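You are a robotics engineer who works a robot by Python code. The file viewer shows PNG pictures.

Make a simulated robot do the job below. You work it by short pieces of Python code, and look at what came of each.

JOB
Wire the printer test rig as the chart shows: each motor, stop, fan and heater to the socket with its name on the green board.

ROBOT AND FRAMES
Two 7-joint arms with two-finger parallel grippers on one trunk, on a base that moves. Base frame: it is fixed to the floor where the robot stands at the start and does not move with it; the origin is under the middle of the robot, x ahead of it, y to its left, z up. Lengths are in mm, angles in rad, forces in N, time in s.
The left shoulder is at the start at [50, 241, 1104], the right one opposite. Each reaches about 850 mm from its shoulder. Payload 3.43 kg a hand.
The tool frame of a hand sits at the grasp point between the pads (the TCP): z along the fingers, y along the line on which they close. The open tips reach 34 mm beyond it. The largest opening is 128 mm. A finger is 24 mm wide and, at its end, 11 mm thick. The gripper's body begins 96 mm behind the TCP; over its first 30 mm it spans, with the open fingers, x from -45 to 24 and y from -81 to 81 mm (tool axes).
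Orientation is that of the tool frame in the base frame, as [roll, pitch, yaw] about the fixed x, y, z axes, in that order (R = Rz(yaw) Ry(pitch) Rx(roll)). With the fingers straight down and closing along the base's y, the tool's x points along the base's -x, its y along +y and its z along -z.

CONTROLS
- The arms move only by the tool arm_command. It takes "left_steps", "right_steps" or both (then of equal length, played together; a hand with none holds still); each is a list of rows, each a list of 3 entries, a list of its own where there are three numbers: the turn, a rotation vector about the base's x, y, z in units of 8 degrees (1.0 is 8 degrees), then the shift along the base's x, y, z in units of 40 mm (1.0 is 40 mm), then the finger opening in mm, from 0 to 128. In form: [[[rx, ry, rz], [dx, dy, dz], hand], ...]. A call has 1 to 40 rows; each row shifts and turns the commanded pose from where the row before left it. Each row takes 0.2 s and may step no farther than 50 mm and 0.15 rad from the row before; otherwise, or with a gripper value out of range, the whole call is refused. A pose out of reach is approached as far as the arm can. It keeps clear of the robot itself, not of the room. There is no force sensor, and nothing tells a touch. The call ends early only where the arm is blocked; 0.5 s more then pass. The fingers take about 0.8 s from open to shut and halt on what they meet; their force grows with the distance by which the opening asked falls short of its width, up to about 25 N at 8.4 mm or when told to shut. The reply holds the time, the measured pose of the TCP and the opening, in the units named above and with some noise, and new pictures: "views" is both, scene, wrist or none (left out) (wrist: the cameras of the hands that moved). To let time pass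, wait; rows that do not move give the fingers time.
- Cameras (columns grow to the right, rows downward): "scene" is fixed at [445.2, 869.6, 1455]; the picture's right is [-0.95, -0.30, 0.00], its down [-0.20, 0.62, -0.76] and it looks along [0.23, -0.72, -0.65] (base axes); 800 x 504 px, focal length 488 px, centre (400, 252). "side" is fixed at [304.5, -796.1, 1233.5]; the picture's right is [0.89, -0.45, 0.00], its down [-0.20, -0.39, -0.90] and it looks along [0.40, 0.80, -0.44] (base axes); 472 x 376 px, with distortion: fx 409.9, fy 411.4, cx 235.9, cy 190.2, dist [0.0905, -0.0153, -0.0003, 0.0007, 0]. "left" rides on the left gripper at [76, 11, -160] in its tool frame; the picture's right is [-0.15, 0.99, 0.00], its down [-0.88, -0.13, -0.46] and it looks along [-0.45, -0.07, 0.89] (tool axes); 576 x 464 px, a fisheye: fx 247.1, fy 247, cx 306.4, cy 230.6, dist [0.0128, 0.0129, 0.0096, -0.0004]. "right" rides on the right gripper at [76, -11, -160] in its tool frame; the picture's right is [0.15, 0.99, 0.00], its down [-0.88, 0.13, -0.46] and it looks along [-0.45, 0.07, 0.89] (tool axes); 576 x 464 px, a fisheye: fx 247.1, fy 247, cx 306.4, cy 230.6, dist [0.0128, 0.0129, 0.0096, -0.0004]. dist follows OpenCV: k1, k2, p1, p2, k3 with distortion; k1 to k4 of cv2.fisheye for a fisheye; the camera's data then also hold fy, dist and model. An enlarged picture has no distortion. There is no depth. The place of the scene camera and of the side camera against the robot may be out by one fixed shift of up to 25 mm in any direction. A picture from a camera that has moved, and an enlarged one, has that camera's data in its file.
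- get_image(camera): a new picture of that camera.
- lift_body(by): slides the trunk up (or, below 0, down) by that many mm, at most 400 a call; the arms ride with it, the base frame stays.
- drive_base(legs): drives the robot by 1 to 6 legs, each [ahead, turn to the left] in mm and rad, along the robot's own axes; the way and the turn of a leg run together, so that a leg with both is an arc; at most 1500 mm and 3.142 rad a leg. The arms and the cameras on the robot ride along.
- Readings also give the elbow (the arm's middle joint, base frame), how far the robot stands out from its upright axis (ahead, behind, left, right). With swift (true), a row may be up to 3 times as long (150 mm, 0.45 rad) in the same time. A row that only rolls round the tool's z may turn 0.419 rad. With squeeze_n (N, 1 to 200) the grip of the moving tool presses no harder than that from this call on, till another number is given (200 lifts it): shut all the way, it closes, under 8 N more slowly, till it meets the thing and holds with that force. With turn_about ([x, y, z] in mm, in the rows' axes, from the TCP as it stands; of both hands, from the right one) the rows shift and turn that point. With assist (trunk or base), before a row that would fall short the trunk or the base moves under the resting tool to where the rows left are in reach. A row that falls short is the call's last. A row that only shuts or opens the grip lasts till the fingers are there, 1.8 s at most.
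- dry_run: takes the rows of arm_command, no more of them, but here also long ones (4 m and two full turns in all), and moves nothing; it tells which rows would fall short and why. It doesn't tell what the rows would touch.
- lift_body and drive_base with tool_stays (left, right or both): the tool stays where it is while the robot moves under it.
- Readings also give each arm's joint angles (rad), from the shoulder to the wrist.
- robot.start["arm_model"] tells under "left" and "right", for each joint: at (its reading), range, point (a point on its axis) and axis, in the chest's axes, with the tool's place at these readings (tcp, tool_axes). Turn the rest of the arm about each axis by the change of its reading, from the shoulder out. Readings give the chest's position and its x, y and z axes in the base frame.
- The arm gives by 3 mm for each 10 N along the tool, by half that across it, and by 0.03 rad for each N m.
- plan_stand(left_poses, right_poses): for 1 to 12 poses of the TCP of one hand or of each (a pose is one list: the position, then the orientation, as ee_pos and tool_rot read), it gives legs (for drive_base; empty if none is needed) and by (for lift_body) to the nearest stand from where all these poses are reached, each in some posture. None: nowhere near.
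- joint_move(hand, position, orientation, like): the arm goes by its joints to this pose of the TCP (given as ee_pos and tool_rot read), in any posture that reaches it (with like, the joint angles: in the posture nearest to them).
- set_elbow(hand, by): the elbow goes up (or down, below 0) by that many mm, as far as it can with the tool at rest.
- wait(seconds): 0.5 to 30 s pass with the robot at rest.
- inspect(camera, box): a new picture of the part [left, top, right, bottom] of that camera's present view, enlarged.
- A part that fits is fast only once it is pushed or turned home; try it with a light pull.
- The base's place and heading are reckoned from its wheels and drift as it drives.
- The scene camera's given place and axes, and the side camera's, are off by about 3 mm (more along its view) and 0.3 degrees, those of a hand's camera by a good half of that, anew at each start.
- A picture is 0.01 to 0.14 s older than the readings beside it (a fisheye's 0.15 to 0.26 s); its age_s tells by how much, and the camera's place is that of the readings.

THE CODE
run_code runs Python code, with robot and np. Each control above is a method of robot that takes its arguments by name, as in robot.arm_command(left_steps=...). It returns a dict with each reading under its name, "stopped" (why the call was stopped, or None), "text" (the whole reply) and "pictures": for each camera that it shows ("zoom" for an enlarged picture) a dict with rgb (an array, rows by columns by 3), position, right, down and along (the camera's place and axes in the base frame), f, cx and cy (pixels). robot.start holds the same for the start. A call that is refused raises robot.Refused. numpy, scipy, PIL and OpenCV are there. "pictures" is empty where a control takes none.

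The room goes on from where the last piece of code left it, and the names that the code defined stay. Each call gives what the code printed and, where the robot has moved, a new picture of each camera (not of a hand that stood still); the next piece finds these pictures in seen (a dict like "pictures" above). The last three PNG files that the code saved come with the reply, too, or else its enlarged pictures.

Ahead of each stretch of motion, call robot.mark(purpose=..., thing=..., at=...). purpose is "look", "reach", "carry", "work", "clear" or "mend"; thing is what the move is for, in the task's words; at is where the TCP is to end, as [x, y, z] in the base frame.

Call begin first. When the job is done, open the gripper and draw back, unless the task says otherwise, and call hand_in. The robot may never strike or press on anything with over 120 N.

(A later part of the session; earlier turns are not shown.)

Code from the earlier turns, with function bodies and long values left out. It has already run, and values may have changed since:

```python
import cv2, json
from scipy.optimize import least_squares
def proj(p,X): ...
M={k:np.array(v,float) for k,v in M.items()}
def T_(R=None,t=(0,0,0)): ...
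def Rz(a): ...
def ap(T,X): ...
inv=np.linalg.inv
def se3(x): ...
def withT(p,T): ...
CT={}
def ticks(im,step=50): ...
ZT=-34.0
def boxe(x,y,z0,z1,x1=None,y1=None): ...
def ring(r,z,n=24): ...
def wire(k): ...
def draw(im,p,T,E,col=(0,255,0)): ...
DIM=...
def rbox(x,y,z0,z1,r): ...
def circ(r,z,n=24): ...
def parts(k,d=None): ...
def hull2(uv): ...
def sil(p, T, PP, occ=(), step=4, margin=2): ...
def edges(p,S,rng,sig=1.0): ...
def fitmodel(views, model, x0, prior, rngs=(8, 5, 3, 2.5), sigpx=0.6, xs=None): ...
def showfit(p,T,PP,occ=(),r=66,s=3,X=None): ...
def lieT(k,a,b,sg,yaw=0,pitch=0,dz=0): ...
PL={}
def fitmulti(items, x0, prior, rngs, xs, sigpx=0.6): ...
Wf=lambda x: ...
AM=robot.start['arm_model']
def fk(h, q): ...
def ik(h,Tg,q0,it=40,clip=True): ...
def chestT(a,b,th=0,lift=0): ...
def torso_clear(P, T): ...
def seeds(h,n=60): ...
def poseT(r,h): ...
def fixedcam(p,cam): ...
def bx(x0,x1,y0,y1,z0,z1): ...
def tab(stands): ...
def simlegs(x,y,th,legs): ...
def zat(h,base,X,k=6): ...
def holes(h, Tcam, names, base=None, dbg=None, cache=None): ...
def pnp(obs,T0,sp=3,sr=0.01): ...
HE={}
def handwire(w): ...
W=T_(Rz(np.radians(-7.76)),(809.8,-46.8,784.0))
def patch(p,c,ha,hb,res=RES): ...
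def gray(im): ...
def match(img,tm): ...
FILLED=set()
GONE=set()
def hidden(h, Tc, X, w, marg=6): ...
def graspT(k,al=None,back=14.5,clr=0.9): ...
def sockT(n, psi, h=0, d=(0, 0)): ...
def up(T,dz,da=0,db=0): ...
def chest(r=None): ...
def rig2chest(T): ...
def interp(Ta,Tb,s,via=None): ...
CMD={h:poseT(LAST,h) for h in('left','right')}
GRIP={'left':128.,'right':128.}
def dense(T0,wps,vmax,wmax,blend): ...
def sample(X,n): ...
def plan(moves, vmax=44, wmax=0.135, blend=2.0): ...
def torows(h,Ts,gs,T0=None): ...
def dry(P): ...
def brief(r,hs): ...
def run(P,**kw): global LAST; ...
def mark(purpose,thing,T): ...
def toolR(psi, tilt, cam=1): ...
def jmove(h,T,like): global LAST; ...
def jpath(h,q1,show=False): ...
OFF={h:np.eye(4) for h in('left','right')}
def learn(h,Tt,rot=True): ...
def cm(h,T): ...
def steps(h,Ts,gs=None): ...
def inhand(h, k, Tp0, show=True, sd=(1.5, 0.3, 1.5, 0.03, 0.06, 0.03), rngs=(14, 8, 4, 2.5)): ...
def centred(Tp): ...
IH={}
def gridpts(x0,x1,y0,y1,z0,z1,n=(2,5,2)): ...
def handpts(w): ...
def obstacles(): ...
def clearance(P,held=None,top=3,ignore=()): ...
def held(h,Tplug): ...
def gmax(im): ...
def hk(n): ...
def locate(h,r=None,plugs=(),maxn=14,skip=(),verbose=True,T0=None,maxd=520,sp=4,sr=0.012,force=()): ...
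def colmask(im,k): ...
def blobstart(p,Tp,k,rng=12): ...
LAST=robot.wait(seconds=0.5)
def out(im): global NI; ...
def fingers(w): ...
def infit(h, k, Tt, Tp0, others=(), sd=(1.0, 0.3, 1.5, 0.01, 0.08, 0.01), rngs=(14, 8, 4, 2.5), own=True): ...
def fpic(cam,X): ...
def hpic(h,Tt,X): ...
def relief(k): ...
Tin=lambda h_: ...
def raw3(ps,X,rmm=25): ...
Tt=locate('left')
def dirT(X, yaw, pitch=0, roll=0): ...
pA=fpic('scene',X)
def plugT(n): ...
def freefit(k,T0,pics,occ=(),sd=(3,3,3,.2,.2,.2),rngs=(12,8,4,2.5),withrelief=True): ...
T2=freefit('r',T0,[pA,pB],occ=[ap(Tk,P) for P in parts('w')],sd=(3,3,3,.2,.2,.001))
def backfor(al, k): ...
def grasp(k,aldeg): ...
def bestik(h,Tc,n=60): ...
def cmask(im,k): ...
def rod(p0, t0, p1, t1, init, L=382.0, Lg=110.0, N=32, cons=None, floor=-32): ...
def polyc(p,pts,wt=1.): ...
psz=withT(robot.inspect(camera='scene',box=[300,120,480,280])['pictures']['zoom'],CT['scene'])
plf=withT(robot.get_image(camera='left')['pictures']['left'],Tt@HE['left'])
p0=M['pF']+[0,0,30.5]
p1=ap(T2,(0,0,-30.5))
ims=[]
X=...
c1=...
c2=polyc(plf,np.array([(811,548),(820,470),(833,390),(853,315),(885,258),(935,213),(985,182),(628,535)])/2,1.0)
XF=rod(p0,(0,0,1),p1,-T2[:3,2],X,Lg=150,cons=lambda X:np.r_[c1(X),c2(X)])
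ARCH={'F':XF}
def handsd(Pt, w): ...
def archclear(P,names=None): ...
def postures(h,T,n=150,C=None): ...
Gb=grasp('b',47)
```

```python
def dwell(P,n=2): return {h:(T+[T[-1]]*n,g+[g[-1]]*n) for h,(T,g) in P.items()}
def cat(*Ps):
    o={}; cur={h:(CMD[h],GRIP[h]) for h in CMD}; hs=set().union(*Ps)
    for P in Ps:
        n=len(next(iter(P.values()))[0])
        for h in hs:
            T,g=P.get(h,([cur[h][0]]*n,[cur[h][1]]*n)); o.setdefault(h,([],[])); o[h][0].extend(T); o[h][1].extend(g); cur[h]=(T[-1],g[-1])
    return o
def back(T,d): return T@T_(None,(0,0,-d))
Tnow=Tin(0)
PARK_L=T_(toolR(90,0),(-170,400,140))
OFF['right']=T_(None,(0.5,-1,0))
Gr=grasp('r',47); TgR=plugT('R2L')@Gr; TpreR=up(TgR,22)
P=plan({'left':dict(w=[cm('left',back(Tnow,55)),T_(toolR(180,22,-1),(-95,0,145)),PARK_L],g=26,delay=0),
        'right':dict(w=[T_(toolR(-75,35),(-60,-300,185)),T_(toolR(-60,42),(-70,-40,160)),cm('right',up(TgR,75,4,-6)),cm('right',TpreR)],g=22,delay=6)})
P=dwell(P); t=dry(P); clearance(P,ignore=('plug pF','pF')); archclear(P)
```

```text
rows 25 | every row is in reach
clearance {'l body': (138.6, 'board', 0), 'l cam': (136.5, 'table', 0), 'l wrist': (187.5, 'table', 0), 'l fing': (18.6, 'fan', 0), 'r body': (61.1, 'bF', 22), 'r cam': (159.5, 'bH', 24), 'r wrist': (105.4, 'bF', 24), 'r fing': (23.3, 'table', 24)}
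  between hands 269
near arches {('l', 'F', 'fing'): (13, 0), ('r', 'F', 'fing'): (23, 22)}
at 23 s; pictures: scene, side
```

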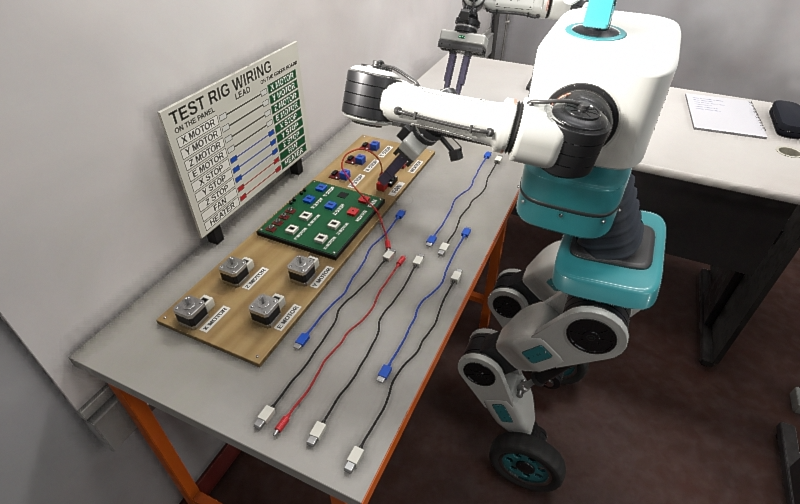

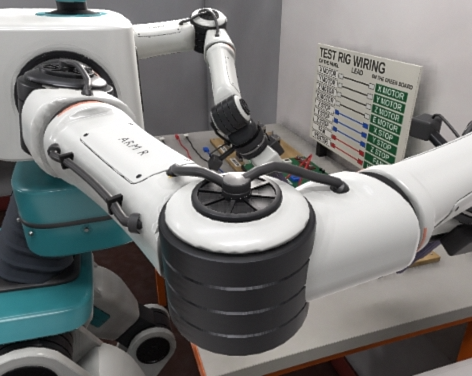

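```python
def release(h,T,thing,g,d=50):
    mark('clear',thing,back(T,d)); return run(steps(h,[T,T,back(T,d*.3),back(T,d*.75),back(T,d)],[GRIP[h],g,g,g,g]))
release('left',Tin(0),'red plug seated in the FAN socket on the panel',26)
P=plan({'left':dict(w=[T_(toolR(180,22,-1),(-95,0,145)),PARK_L],g=28),
        'right':dict(w=[T_(toolR(-75,35),(-60,-300,185)),T_(toolR(-60,42),(-70,-40,160)),cm('right',up(TgR,75,4,-6)),cm('right',TpreR)],g=22,delay=2)})
P=dwell(P); t=dry(P); clearance(P); assert 'every row' in t
mark('reach','free plug of the red fan lead',TgR); run(P)
```

```text
left t 24.7 rig [-59.  -87.7  74.4] err [-0.1 -1.2  0.2] 0.29deg w 25.4 q [ 1.77  0.22 -1.92  2.11 -2.15  1.44 -1.14] elbow [-139.  188.  376.] chest z 1101.1
rows 21 | every row is in reach
clearance {'l body': (165.1, 'plug pF', 0), 'l cam': (176.8, 'table', 0), 'l wrist': (227.2, 'table', 0), 'l fing': (34.6, 'plug pF', 0), 'r body': (61.1, 'bF', 18), 'r cam': (159.5, 'bH', 20), 'r wrist': (74.3, 'plug pF', 20), 'r fing': (23.3, 'table', 20)}
  between hands 286
left t 29.0 rig [-169.9  399.6  139.6] err [ 0.  -0.4 -0.4] 0.12deg w 28.5 q [ 1.94  1.71 -1.71  1.94 -1.54  1.8  -1.34] elbow [-457.  446.  305.] chest z 1101.1
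right t 29.0 rig [-99.5  81.9  21.9] err [-0.5  0.9  1.2] 0.29deg w 22.5 q [ 1.21  0.   -1.48  1.13 -1.14  1.13 -1.26] elbow [-151. -325.  210.] chest z 1101.1
at 29 s; pictures: scene, right, left, side
```

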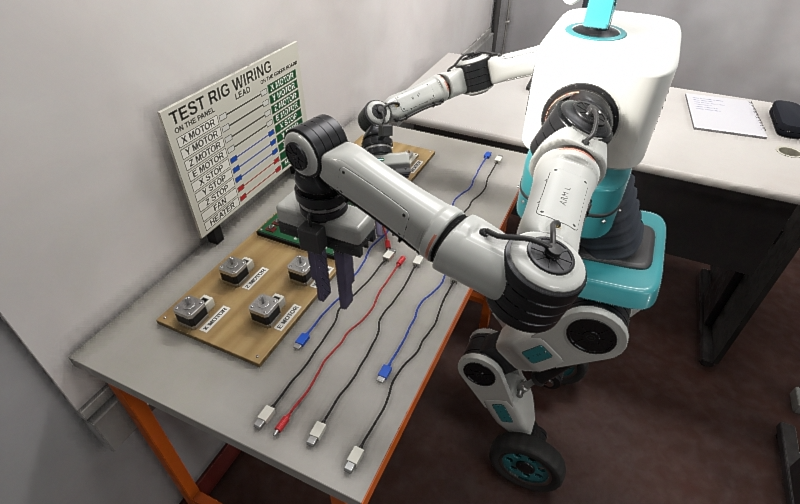

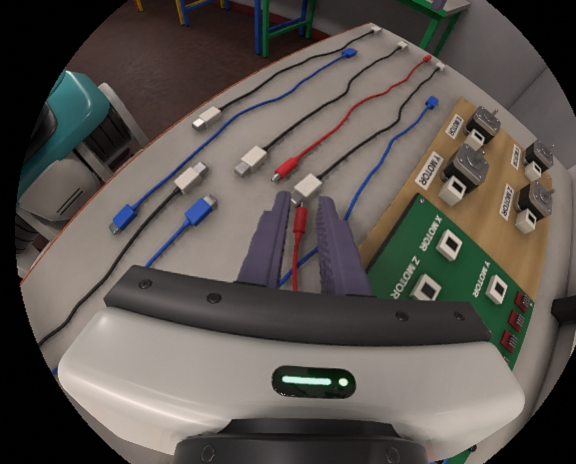

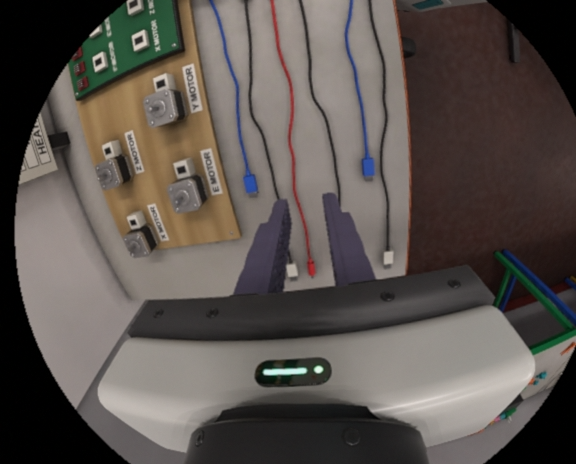

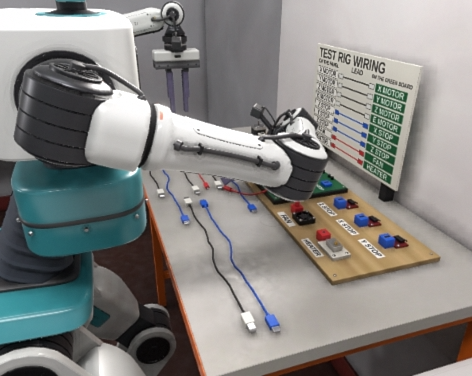

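```python
Tt=locate('right')
def flatT(k,a,b,yaw,dz=0.1): return dirT((a,b,ZT+DIM[k]['H']/2+dz),yaw)
def yawof(T): return np.degrees(np.arctan2(T[1,2],T[0,2]))
def flatfit(k,T0,pics,occ=(),blob=True,rngs=(12,8,4,2.5),free=False):
    PP=parts(k)+[relief(k)]; T0=flatT(k,T0[0,3],T0[1,3],yawof(T0))
    if blob: d=blobstart(pics[0],T0,k); T0=up(T0,0,*d)
    c=T_(None,(0,0,-12)); mdl=lambda x:(T0@c@se3(x)@inv(c),PP); sd=np.array((2,5,5,.2,.1,.2 if k!='r' else .001) if free else (.15,5,5,.2,.01,.005))
    x=fitmodel([(p,occ) for p in pics],mdl,np.zeros(6),lambda x:x/sd,rngs=rngs,xs=[1,1,1,.02,.02,.02],sigpx=0.8); T=mdl(x)[0]; z=T[:3,2]
    print('plug at',T[:3,3],'yaw %.1f pitch %.1f roll %.1f'%(yawof(T),-np.degrees(np.arcsin(z[2])),np.degrees(np.arctan2(T[2,1],T[2,0]))))
    flatfit.ims=[]
    for p in pics:
        X=ap(T,(0,0,-8)); r=int(30*p['f']/((X-p['position'])@p['along'])); flatfit.ims.append(cv2.resize(showfit(p,T,PP,occ,r=r,s=max(1,int(round(240/r))),X=X),(480,480),interpolation=cv2.INTER_AREA))
    return T
pr=hpic('right',Tt,ap(T2,(0,0,-5))); occ=[ap(Tt,o) for o in fingers(22.5)]
Tk=flatfit('w',flatT('w',-131,123,-97),[pr,pA],blob=False); ims=flatfit.ims; PL['K1R']=('w',-1,Tk)
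T2=flatfit('r',T2,[pr],occ); ims+=flatfit.ims; out(np.hstack(ims)); PL['R2L']=('r',1,T2)
```

```text
right located by bZm(1) bXm(1) LbZm(1) bYm(0) pYm(0) LbXm(1) LbYm(1) pZm(0) pEm(0) Lm260(1) pXm(0) Lm320(0) Lm380(1) Lm440(0) 
  sd [0.09 0.07 0.1 ]  tool-vs-reading [ 0.68  0.31 -0.2 ] [ 0.08 -0.03 -0.24]
plug at [-131.07  123.35  -28.28] yaw -94.2 pitch -0.2 roll -0.1
plug at [-118.97  112.81  -28.37] yaw 122.9 pitch -0.1 roll 0.0
at 29 s; pictures: o011.png
```

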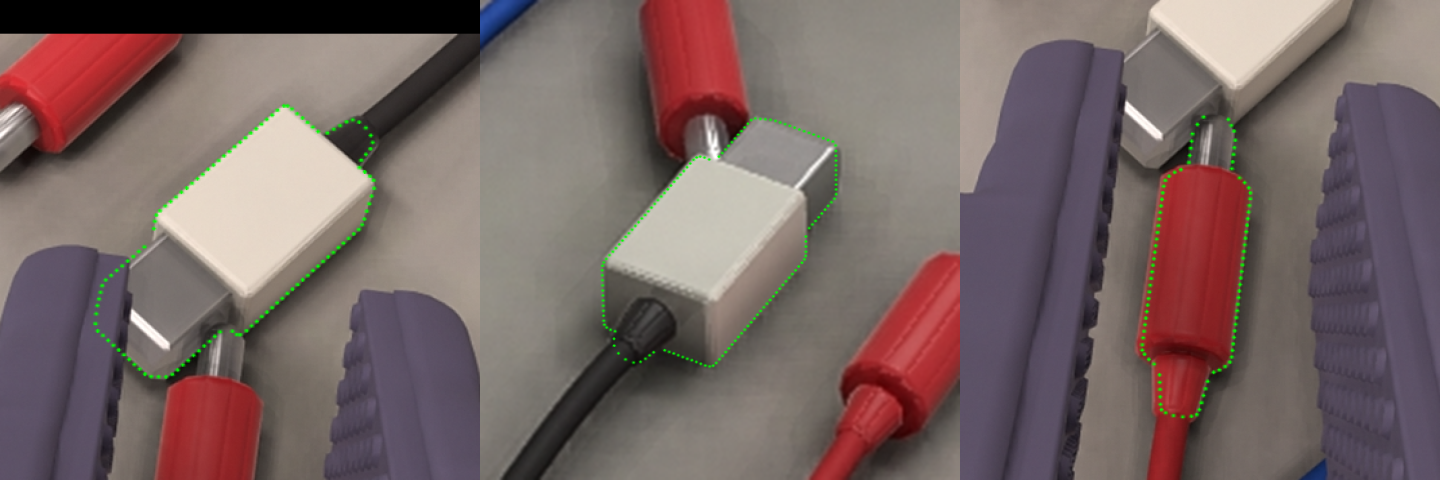

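```python
def grip(h,k,Tt,Tp,G,thing,plugs=()):
    learn(h,Tt); Tg=Tp@G; w=GRIP[h]; d=Tt[2,3]-Tg[2,3]; mark('reach',thing,Tg)
    run(steps(h,[up(Tg,d*.45),up(Tg,d*.12),Tg,Tg,Tg],[w,w,w,w,0]))
    Tt=locate(h,plugs=plugs); print('tool - wanted',Tt[:3,3]-Tg[:3,3])
    IH[h]=infit(h,k,Tt,centred(inv(Tt)@Tp),sd=(0.3,0.5,1.5,0.01,0.015,0.01)); print('vs nominal',(G@IH[h])[:3,3]); out(infit.ims[0]); return Tt
Tt=grip('right','r',Tt,T2,Gr,'free plug of the red fan lead'); GONE.add('R2L')
Tin=lambda h_:held('right',sockT('bF',195,h_))
wp=[up(Tt,22,2,-3),held('right',dirT((-85,60,15),150,45)),Tin(45),Tin(16)]
P=dwell(plan({'right':dict(w=[cm('right',T) for T in wp],g=0)})); t=dry(P); clearance(P,{'right':'r'})
```

```text
right offset [-0.02 -1.09 -1.01] [-0.05  0.17 -0.02]
right t 30.6 rig [-97.1  82.3  -0.8] err [ 2.7 -0.   1.6] 0.20deg w 10.5 q [ 1.18 -0.01 -1.51  1.1  -1.17  1.1  -1.27] elbow [-151. -321.  204.] chest z 1101.1
right located by bZm(1) bXm(0) LbZm(1) bYm(1) pYm(0) LbXm(1) LbYm(1) pZm(1) Lm260(1) pEm(0) Lm320(0) Lm380(1) Lm440(0) 
  sd [0.09 0.08 0.1 ]  tool-vs-reading [-1.08  1.33 -1.03] [ 0.04  0.05 -0.04]
tool - wanted [ 1.53  0.58 -0.48]
in hand: change [0.07 0.28 0.48] [ 1.21  0.05 -0.01] sd [0.29 0.06 0.19 0.2  0.69 0.57]
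vs nominal [ 0.51 -0.04  0.78]
rows 20 | every row is in reach
clearance {'r body': (49.9, 'bF', 0), 'r cam': (123.9, 'table', 17), 'r wrist': (65.4, 'plug pF', 0), 'r fing': (8.9, 'table', 0), 'r plug': (6.3, 'bF', 17)}
  between hands 191
at 31 s; pictures: scene, right, side, o012.png
```

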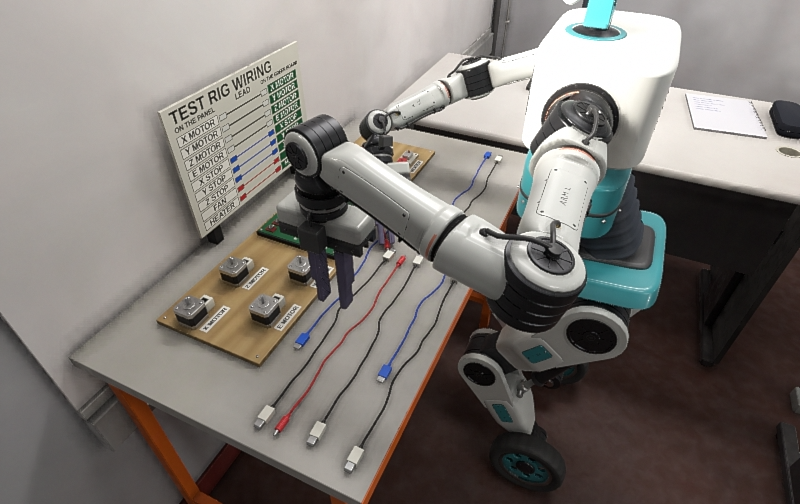

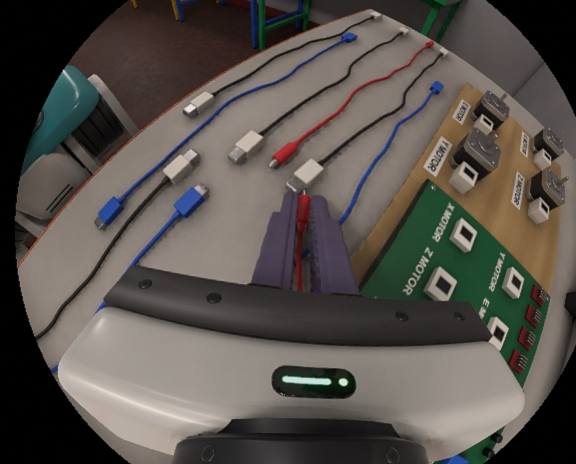

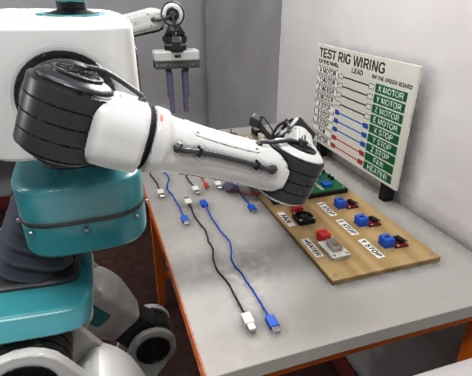

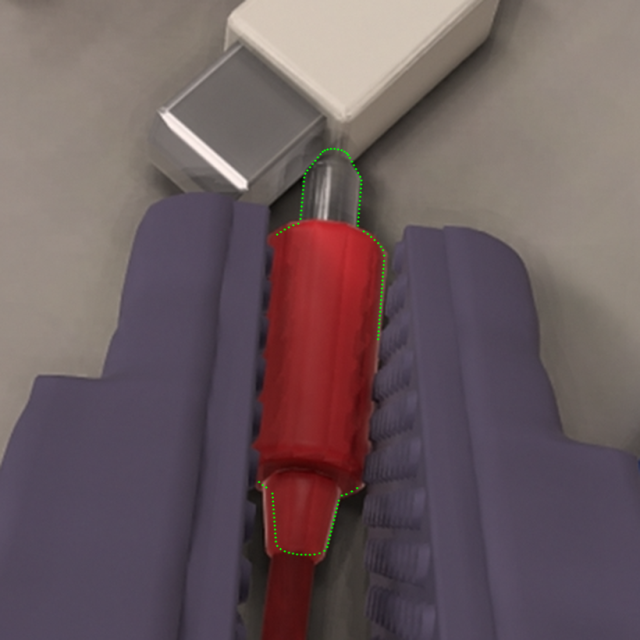

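```python
mark('carry','red fan plug, to the FAN socket on the green board',Tin(0)); run(P)
def hover(h,k,n,others=('scene','side'),oh=None,**kw):
    Tt=locate(h); X=ap(Tt@IH[h],(0,0,-10)); pics=[fpic(c,X) for c in others]
    if oh is not None: pics.append(hpic(oh[0],oh[1],X))
    Tp=infit(h,k,Tt,IH[h],pics,**kw); T=Tt@Tp
    print('nose - socket',ap(T,(0,0,DIM[k]['nl']))-M[n],'axis',np.degrees(T[:2,2]),'psi %.1f'%np.degrees(np.arctan2(T[1,0],T[0,0]))); out(np.hstack(infit.ims[:3])); return Tt,Tp
Tt,Tp=hover('right','r','bF',others=('side','scene'))
```

```text
right t 34.7 rig [-24.7  -9.2  50.7] err [ 0.7 -0.7 -0.5] 0.36deg w 10.5 q [ 1.81 -0.07 -2.08  1.84 -2.3   1.14 -1.17] elbow [-139. -308.  385.] chest z 1102.5
right located by bF(1) bH(0) LF(1) pH(0) LbF(1) bZm(1) LbH(1) pZs(0) bXm(1) pXs(2) bEm(1) LbZs(1) LbZm(1) 
  sd [0.04 0.05 0.04]  tool-vs-reading [0.92 1.52 0.97] [ 0.01  0.01 -0.14]
in hand: change [-0.58 -0.04  0.24] [-0.17  2.01 -0.01] sd [0.62 0.07 0.26 0.2  1.06 0.57]
nose - socket [ 1.37 -0.22  5.67] axis [-1.98 -0.49] psi -164.9
at 35 s; pictures: scene, right, side, o013.png
```

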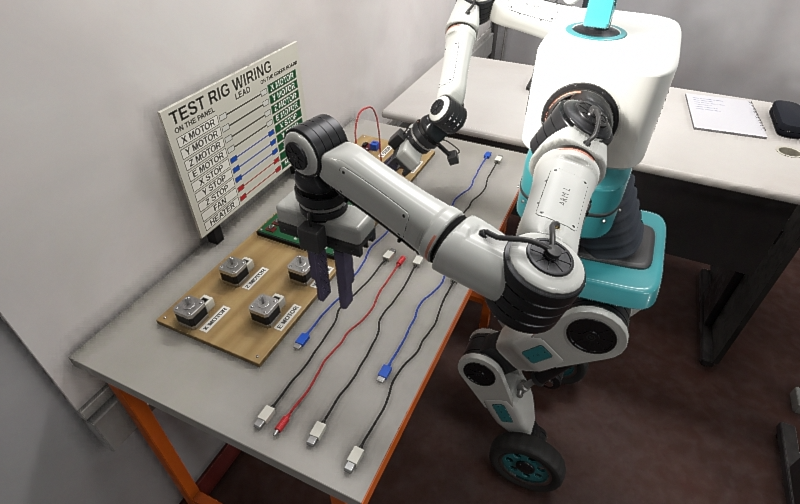

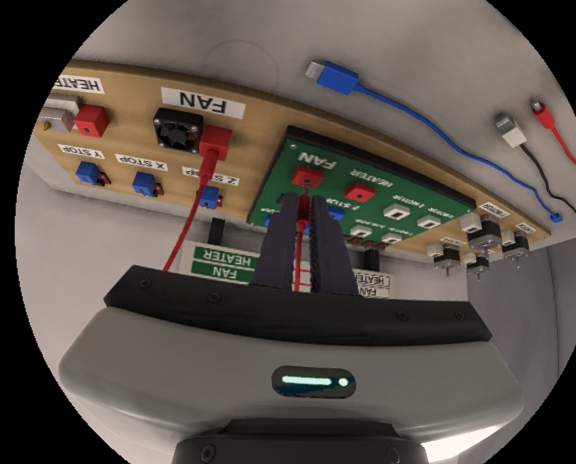

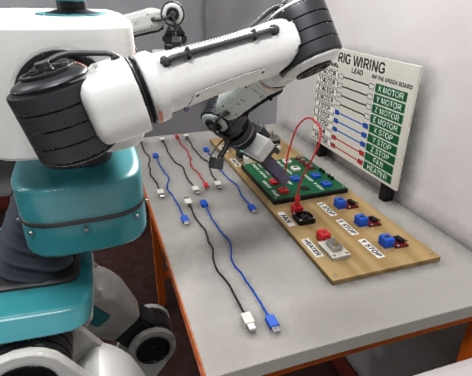

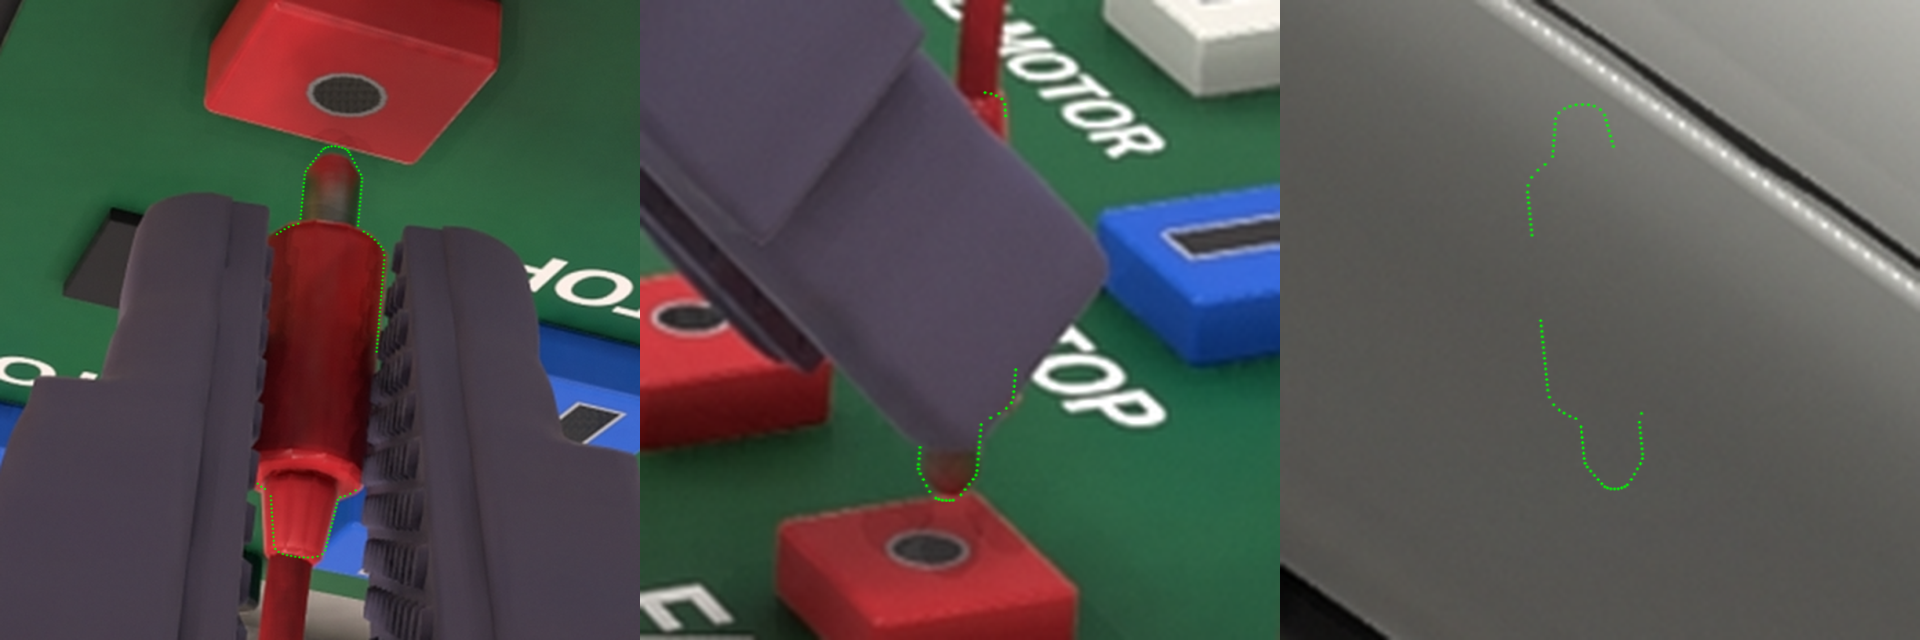

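```python
def insert(h,k,n,psi,Tt,Tp,thing,push=5.5):
    IH[h]=Tp; learn(h,Tt); Tin=lambda x:held(h,sockT(n,psi,x)); nl=DIM[k]['nl']
    mark('work','press home '+thing,Tin(0))
    r=run(steps(h,[Tin(x) for x in(nl+3,nl+1,nl-2,nl-5,3,3,3)]))
    T1=locate(h); d=(T1@Tp)[:3,3]-M[n]; print('half in: plug - seat',d)
    if d[2]>5.0 or np.hypot(*d[:2])>1.5: print('NOT IN'); return False
    run(steps(h,[Tin(x) for x in(0,-3,-push,-push,-push)]))
    mark('work','light pull on '+thing,Tin(0))
    run(steps(h,[Tin(x) for x in(-1,1.5,1.5,1.5)]))
    T2=locate(h); d=(T2@Tp)[:3,3]-M[n]; print('under pull: plug - seat',d); insert.T=T2
    X=M[n]+[0,0,10]; out(raw3([hpic(h,T2,X),fpic('scene',X),fpic('side',X)],X))
    if d[2]<0.5: FILLED.add(n); return True
    return False
Tp=interp(IH['right'],Tp,0.7)
ok=insert('right','r','bF',195,Tt,Tp,'the red plug in the FAN socket on the green board'); print(ok)
```

```text
right offset [-1.7  -0.95 -0.51] [ 0.07  0.16 -0.16]
right t 36.2 rig [-28.6  -9.3  41.3] err [-0.6 -0.6  3.1] 0.38deg w 10.6 q [ 1.78 -0.09 -2.1   1.85 -2.36  1.17 -1.11] elbow [-135. -300.  372.] chest z 1102.5
right located by bH(1) LF(1) pH(1) LbF(1) LbH(1) bZm(1) pZs(1) bXm(1) pXs(0) LbZm(1) bEm(1) pYm(1) 
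  sd [0.04 0.05 0.03]  tool-vs-reading [ 2.08  1.74 -0.28] [ 0.01  0.   -0.18]
half in: plug - seat [-0.04  0.05  5.43]
NOT IN
False
at 36 s; pictures: scene, right, side, 357_zoom.png, 358_zoom.png, 359_zoom.png
```

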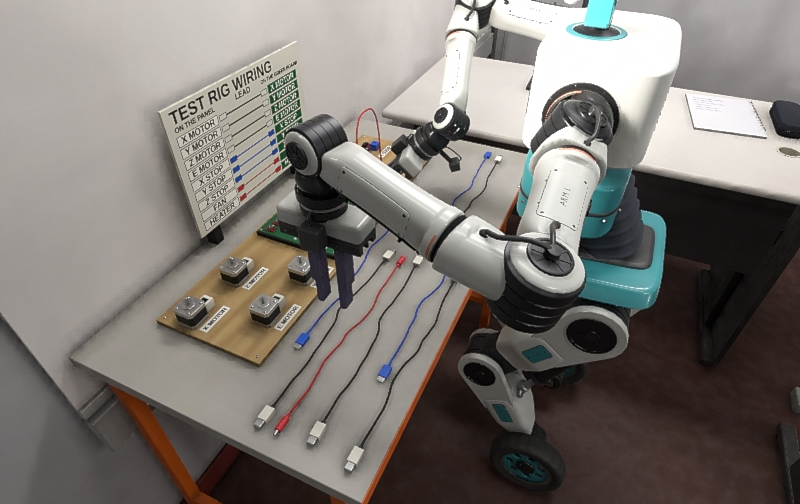

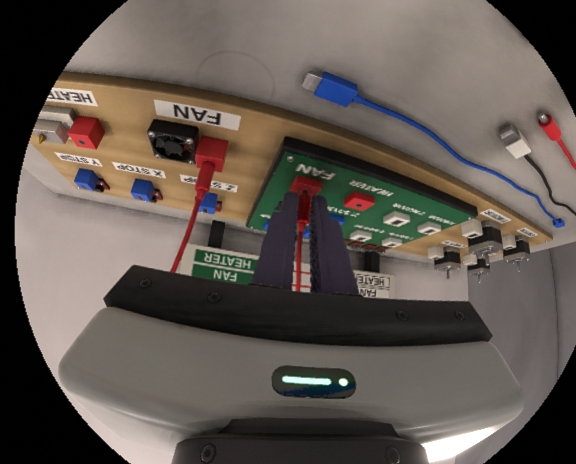

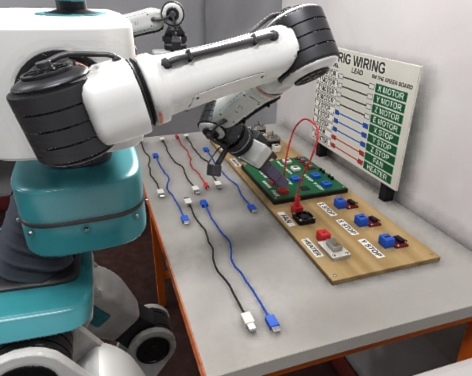

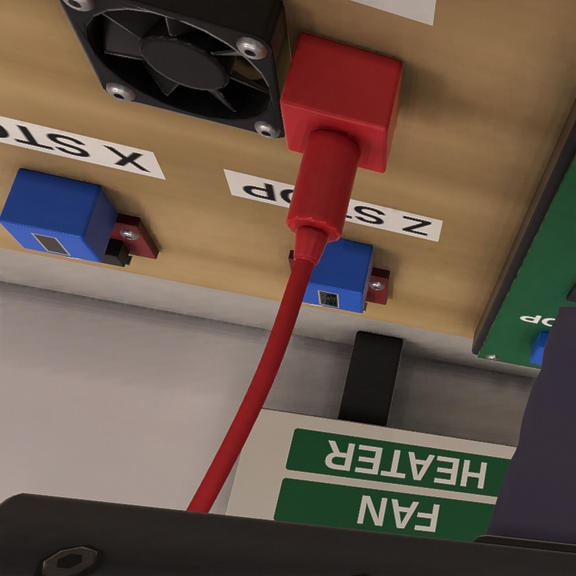

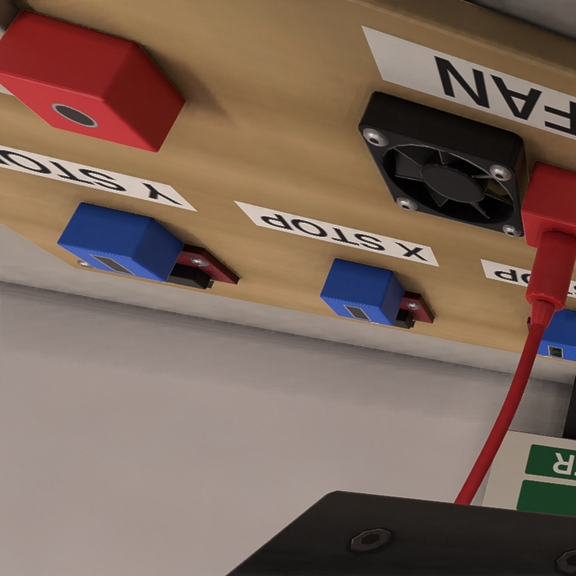

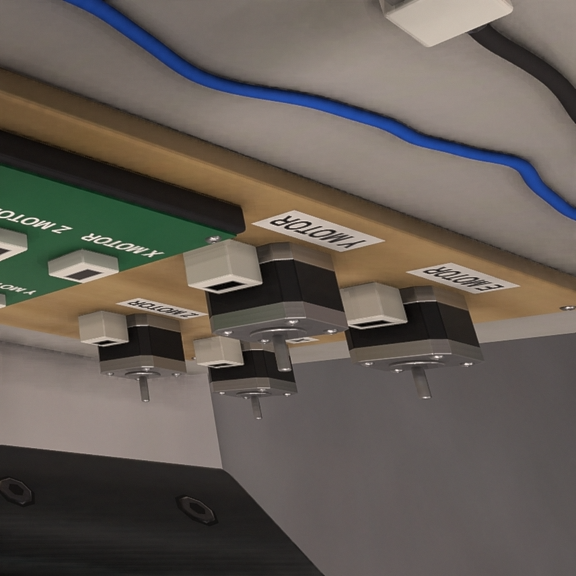

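```python
def home(h,k,n,psi,thing,push=5.5):
    Tp=IH[h]; Tin=lambda x:held(h,sockT(n,psi,x))
    mark('work','press home '+thing,Tin(0))
    run(steps(h,[Tin(x) for x in(0,-3,-push,-push,-push)]))
    mark('work','light pull on '+thing,Tin(0))
    run(steps(h,[Tin(x) for x in(-1,1.5,1.5,1.5)]))
    T2=locate(h); d=(T2@Tp)[:3,3]-M[n]; print('under pull: plug - seat',d); insert.T=T2
    X=M[n]+[0,0,10]; out(raw3([hpic(h,T2,X),fpic('scene',X),fpic('side',X)],X))
    if d[2]<0.6: FILLED.add(n); return True
    return False
def insert(h,k,n,psi,Tt,Tp,thing,push=5.5):
    IH[h]=Tp; learn(h,Tt); Tin=lambda x:held(h,sockT(n,psi,x)); nl=DIM[k]['nl']
    mark('work','press home '+thing,Tin(0))
    r=run(steps(h,[Tin(x) for x in(nl+3,nl+1,nl-2,nl-5,nl-7,nl-7,nl-7)]))
    T1=locate(h); d=(T1@Tp)[:3,3]-M[n]; print('half in: plug - seat',d,'nose in by %.1f'%(nl-d[2]))
    if nl-d[2]<3.0 or np.hypot(*d[:2])>1.8:
        print('NOT SURE IT IS IN'); X=M[n]+[0,0,10]; out(raw3([hpic(h,T1,X),fpic('scene',X),fpic('side',X)],X)); return False
    return home(h,k,n,psi,thing,push)
print(home('right','r','bF',195,'the red plug in the FAN socket on the green board'))
p=withT(robot.inspect(camera='side',box=[240,100,350,230])['pictures']['zoom'],CT['side']); pS=p
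p2=withT(robot.inspect(camera='scene',box=[320,95,430,215])['pictures']['zoom'],CT['scene'])
out(ticks(np.hstack([cv2.resize(p['rgb'],None,fx=2,fy=2)[:752],cv2.resize(p2['rgb'],None,fx=1.5,fy=1.5)[:752,:1000]])))
```

```text
right t 37.3 rig [-27.9  -9.2  36.1] err [ 0.1 -0.5  6.4] 0.77deg w 10.6 q [ 1.77 -0.09 -2.12  1.84 -2.39  1.17 -1.1 ] elbow [-137. -303.  367.] chest z 1101.5
right t 38.2 rig [-27.5  -9.5  35. ] err [ 0.5 -0.9 -1.7] 0.19deg w 10.6 q [ 1.77 -0.08 -2.11  1.84 -2.37  1.15 -1.11] elbow [-137. -305.  368.] chest z 1102.1
right located by LF(1) bH(1) pH(1) LbF(2) LbH(1) bZm(1) pZs(1) bXm(1) pXs(0) LbZm(1) bEm(1) pYm(1) 
  sd [0.04 0.05 0.03]  tool-vs-reading [1.72 1.98 0.13] [ 0.07  0.02 -0.01]
under pull: plug - seat [ 0.44  0.27 -0.64]
True
at 38 s; pictures: scene, right, side, o014.png, o015.png
```

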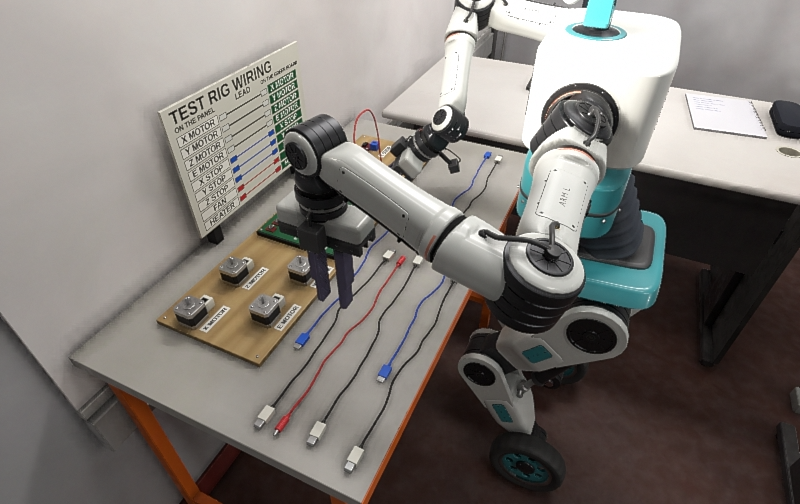

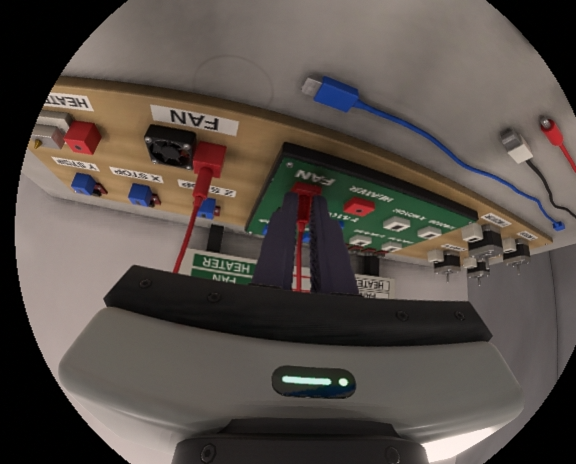

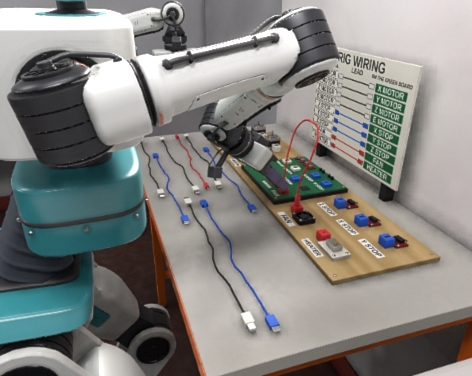

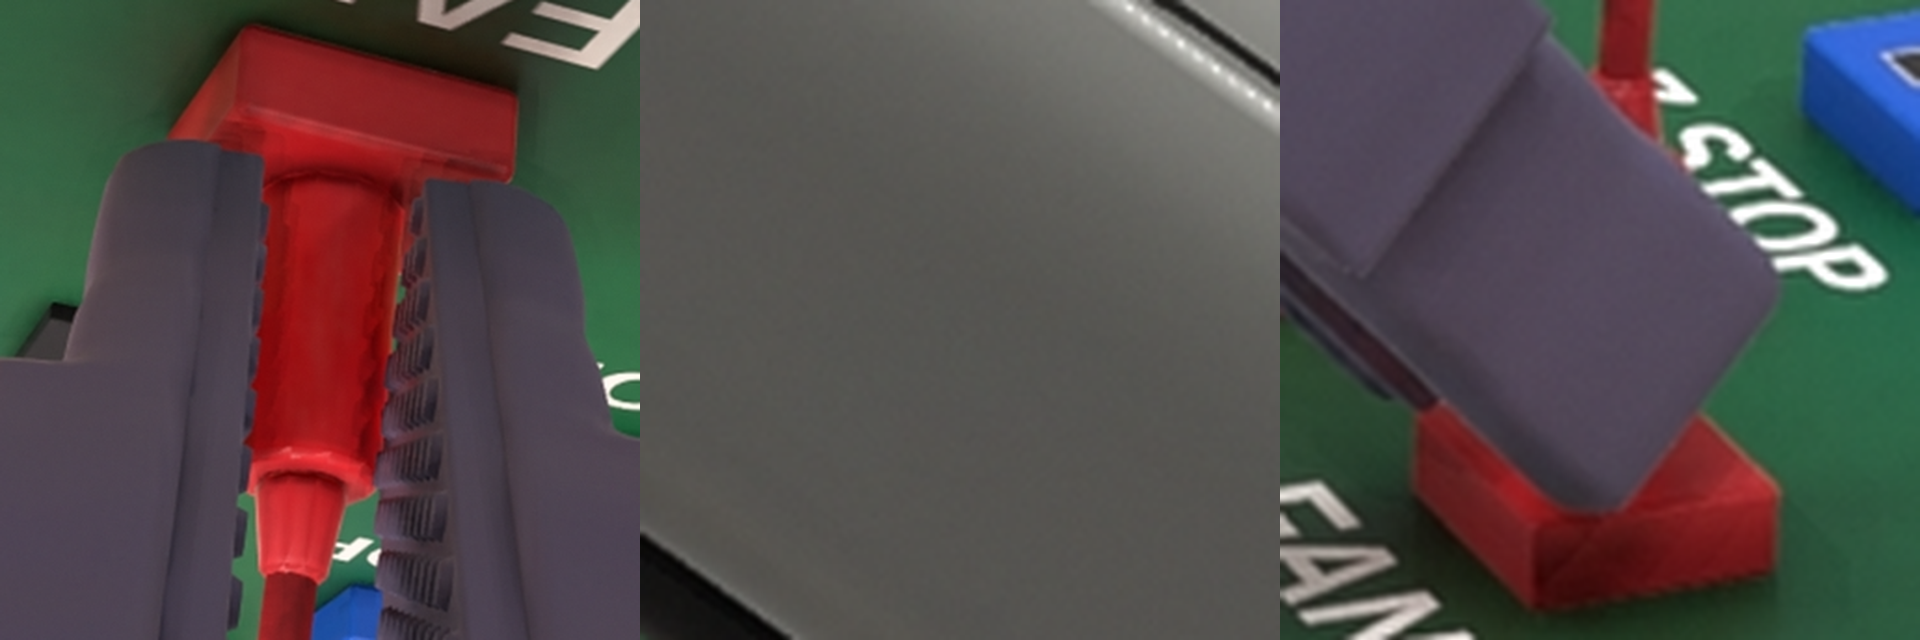

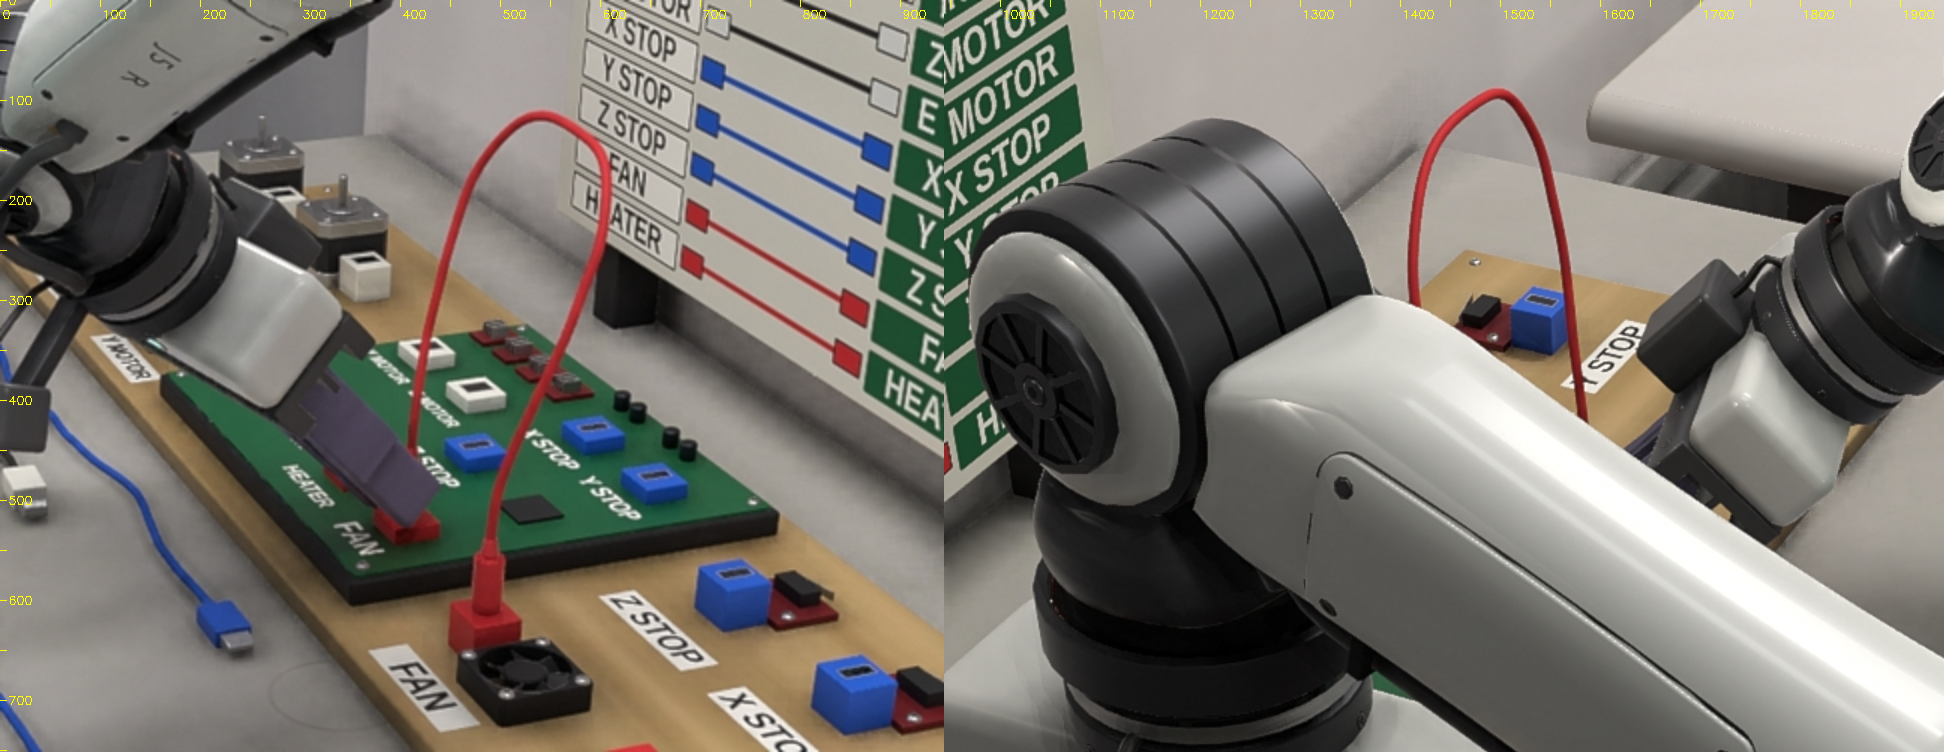

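```python
cS=polyc(pS,np.array([(417,420),(432,300),(462,190),(500,132),(542,115),(590,142),(607,205),(590,285),(545,385),(505,470)])/2,1.0)
cC=polyc(p2,[((x-944)/1.5,y/1.5) for x,y in[(1415,295),(1417,190),(1450,118),(1495,93),(1535,140),(1562,260),(1582,405)]],1.0)
def arch0(n1,n2,H=140,lean=(0,0)):
    a,b=M[n1]+[0,0,30.5],M[n2]+[0,0,30.5]; t=np.linspace(0,np.pi,15)[:,None]; return a+(b-a)*(1-np.cos(t))/2+np.sin(t)*[lean[0],lean[1],H]
def archfit(n1,n2,cons=None,init=None,Lg=170):
    I=arch0(n1,n2) if init is None else init; return rod(M[n1]+[0,0,30.5],(0,0,1),M[n2]+[0,0,30.5],(0,0,1),I,Lg=Lg,cons=cons)
ARCH['F']=archfit('bF','pF',lambda X:np.r_[cS(X),cC(X)],arch0('bF','pF',140,(50,0))); print(ARCH['F'][::3].round(),np.abs(cS(ARCH['F'])).max(),np.abs(cC(ARCH['F'])).max())
Cb=inv(W)@chest()@T_(None,(0,0,-LAST['chest position'][2]))  # robot floor frame in rig
ims=[]
for cam,box in(('scene',[440,130,700,420]),('side',[0,130,240,376])):
    p=withT(robot.inspect(camera=cam,box=box)['pictures']['zoom'],CT[cam]); s=1000/p['rgb'].shape[0]; q=dict(p); q['rgb']=cv2.resize(p['rgb'],None,fx=s,fy=s,interpolation=cv2.INTER_CUBIC); q['f']*=s;q['cx']*=s;q['cy']*=s
    im=q['rgb'].copy(); draw(im,q,Cb,bx(-200,50,-150,150,620,720),(255,255,0)); draw(im,q,Cb,bx(-60,160,-150,150,800,930),(0,255,0)); draw(im,q,Cb,bx(-200,50,-230,230,450,620),(255,0,255))
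    w_=im.shape[1]; ims.append(im[:,w_//2-480:w_//2+480])
out(np.hstack(ims))
```

```text
[[   0.    0.   30.]
 [   4.    1.   67.]
 [   8.    3.  103.]
 [  15.    0.  138.]
 [  23.  -15.  169.]
 [  28.  -47.  186.]
 [  26.  -82.  184.]
 [  21. -103.  156.]
 [  12. -102.  121.]
 [   3.  -94.   87.]
 [  -4.  -87.   53.]] 0.7503057516187921 0.7544515824547489
at 38 s; pictures: o016.png
```

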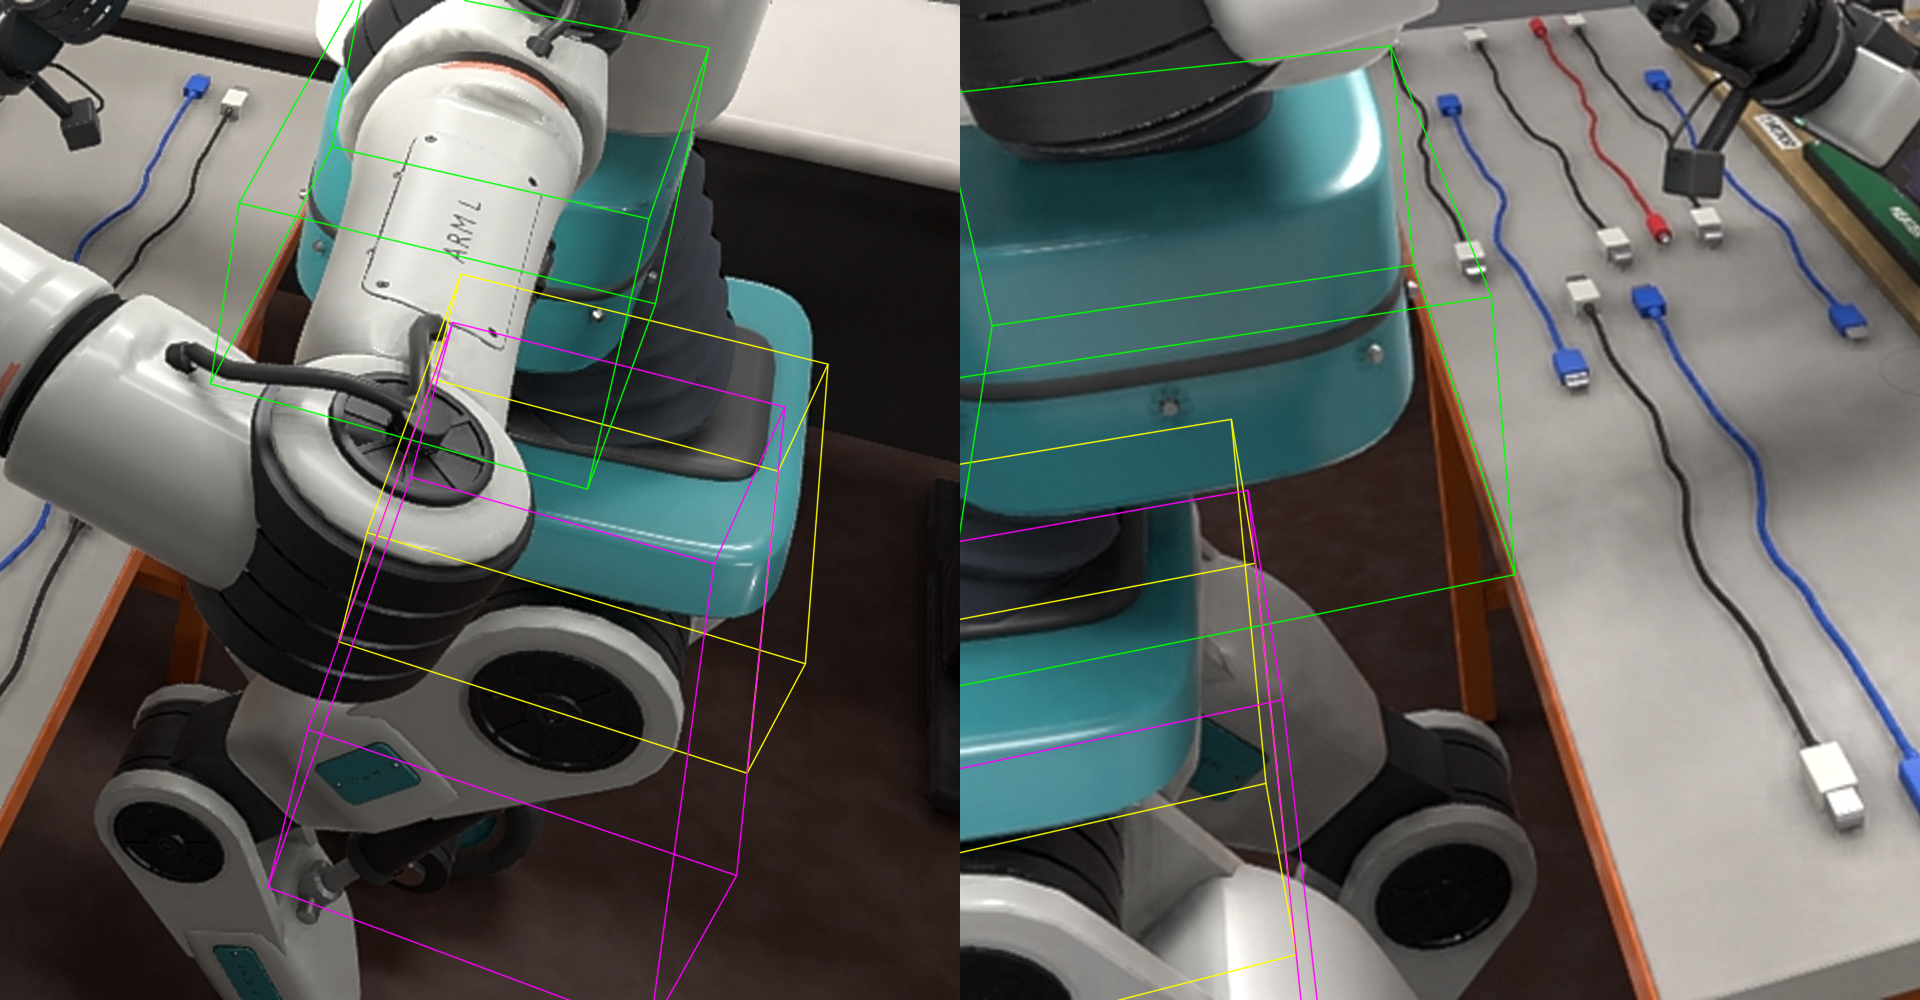

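```python
FL=T_(Rz(np.pi))
def turned(T,th):
    c=(inv(W)@chest())[:3,3]*[1,1,0]; return T_(None,c)@T_(Rz(-np.radians(th)))@T_(None,-c)@T
Gb=grasp('b',45)@FL
TgL=plugT('B1L')@Gb; TgR=plugT('B1R')@Gb
HovR=T_(toolR(-90,0),(-110,-20,120)); HovL=T_(toolR(90,0),(-110,400,120))
HoldL=dirT((-89,392,-14),90,58)@Gb; HoldR=dirT((-100,-40,10),-90,60)@Gb
Tn=cm('right',held('right',sockT('bF',195,0)))
for th in(30,38,45):
    print(th)
    PR=[back(Tn,50),HovR]+[turned(HovR,th*f) for f in(.5,1)]+[turned(T,th) for T in(up(TgR,60),TgR,up(TgR,20),HoldR)]
    PLf=[turned(PARK_L,th*f) for f in(.5,1)]+[turned(T,th) for T in(up(TgL,60),TgL,up(TgL,15),HoldL)]
    dry(plan({'right':dict(w=PR,g=26,blend=0)})); dry(plan({'left':dict(w=PLf,g=26,blend=0)}))
out(np.zeros((8,8,3),np.uint8))
```

```text
30
rows 36 | every row is in reach
rows 23 | every row is in reach
38
rows 37 | every row is in reach
rows 24 | every row is in reach
45
rows 38 | every row is in reach
rows 26 | left hand would fall short: row 25, 26 (row 25: the arm is stretched; short by 2.0 mm and 0.087 rad; no clear posture reaches the last pose from here; it does with the base 100.0 mm ahead and 0.0 to the left; it does with the tool turned by [-0.401, -0.314, 0.122] rad about the base axes; with assist the robot looks for a place from which the rows are in reach)
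at 38 s; pictures: scene, side, o017.png
```

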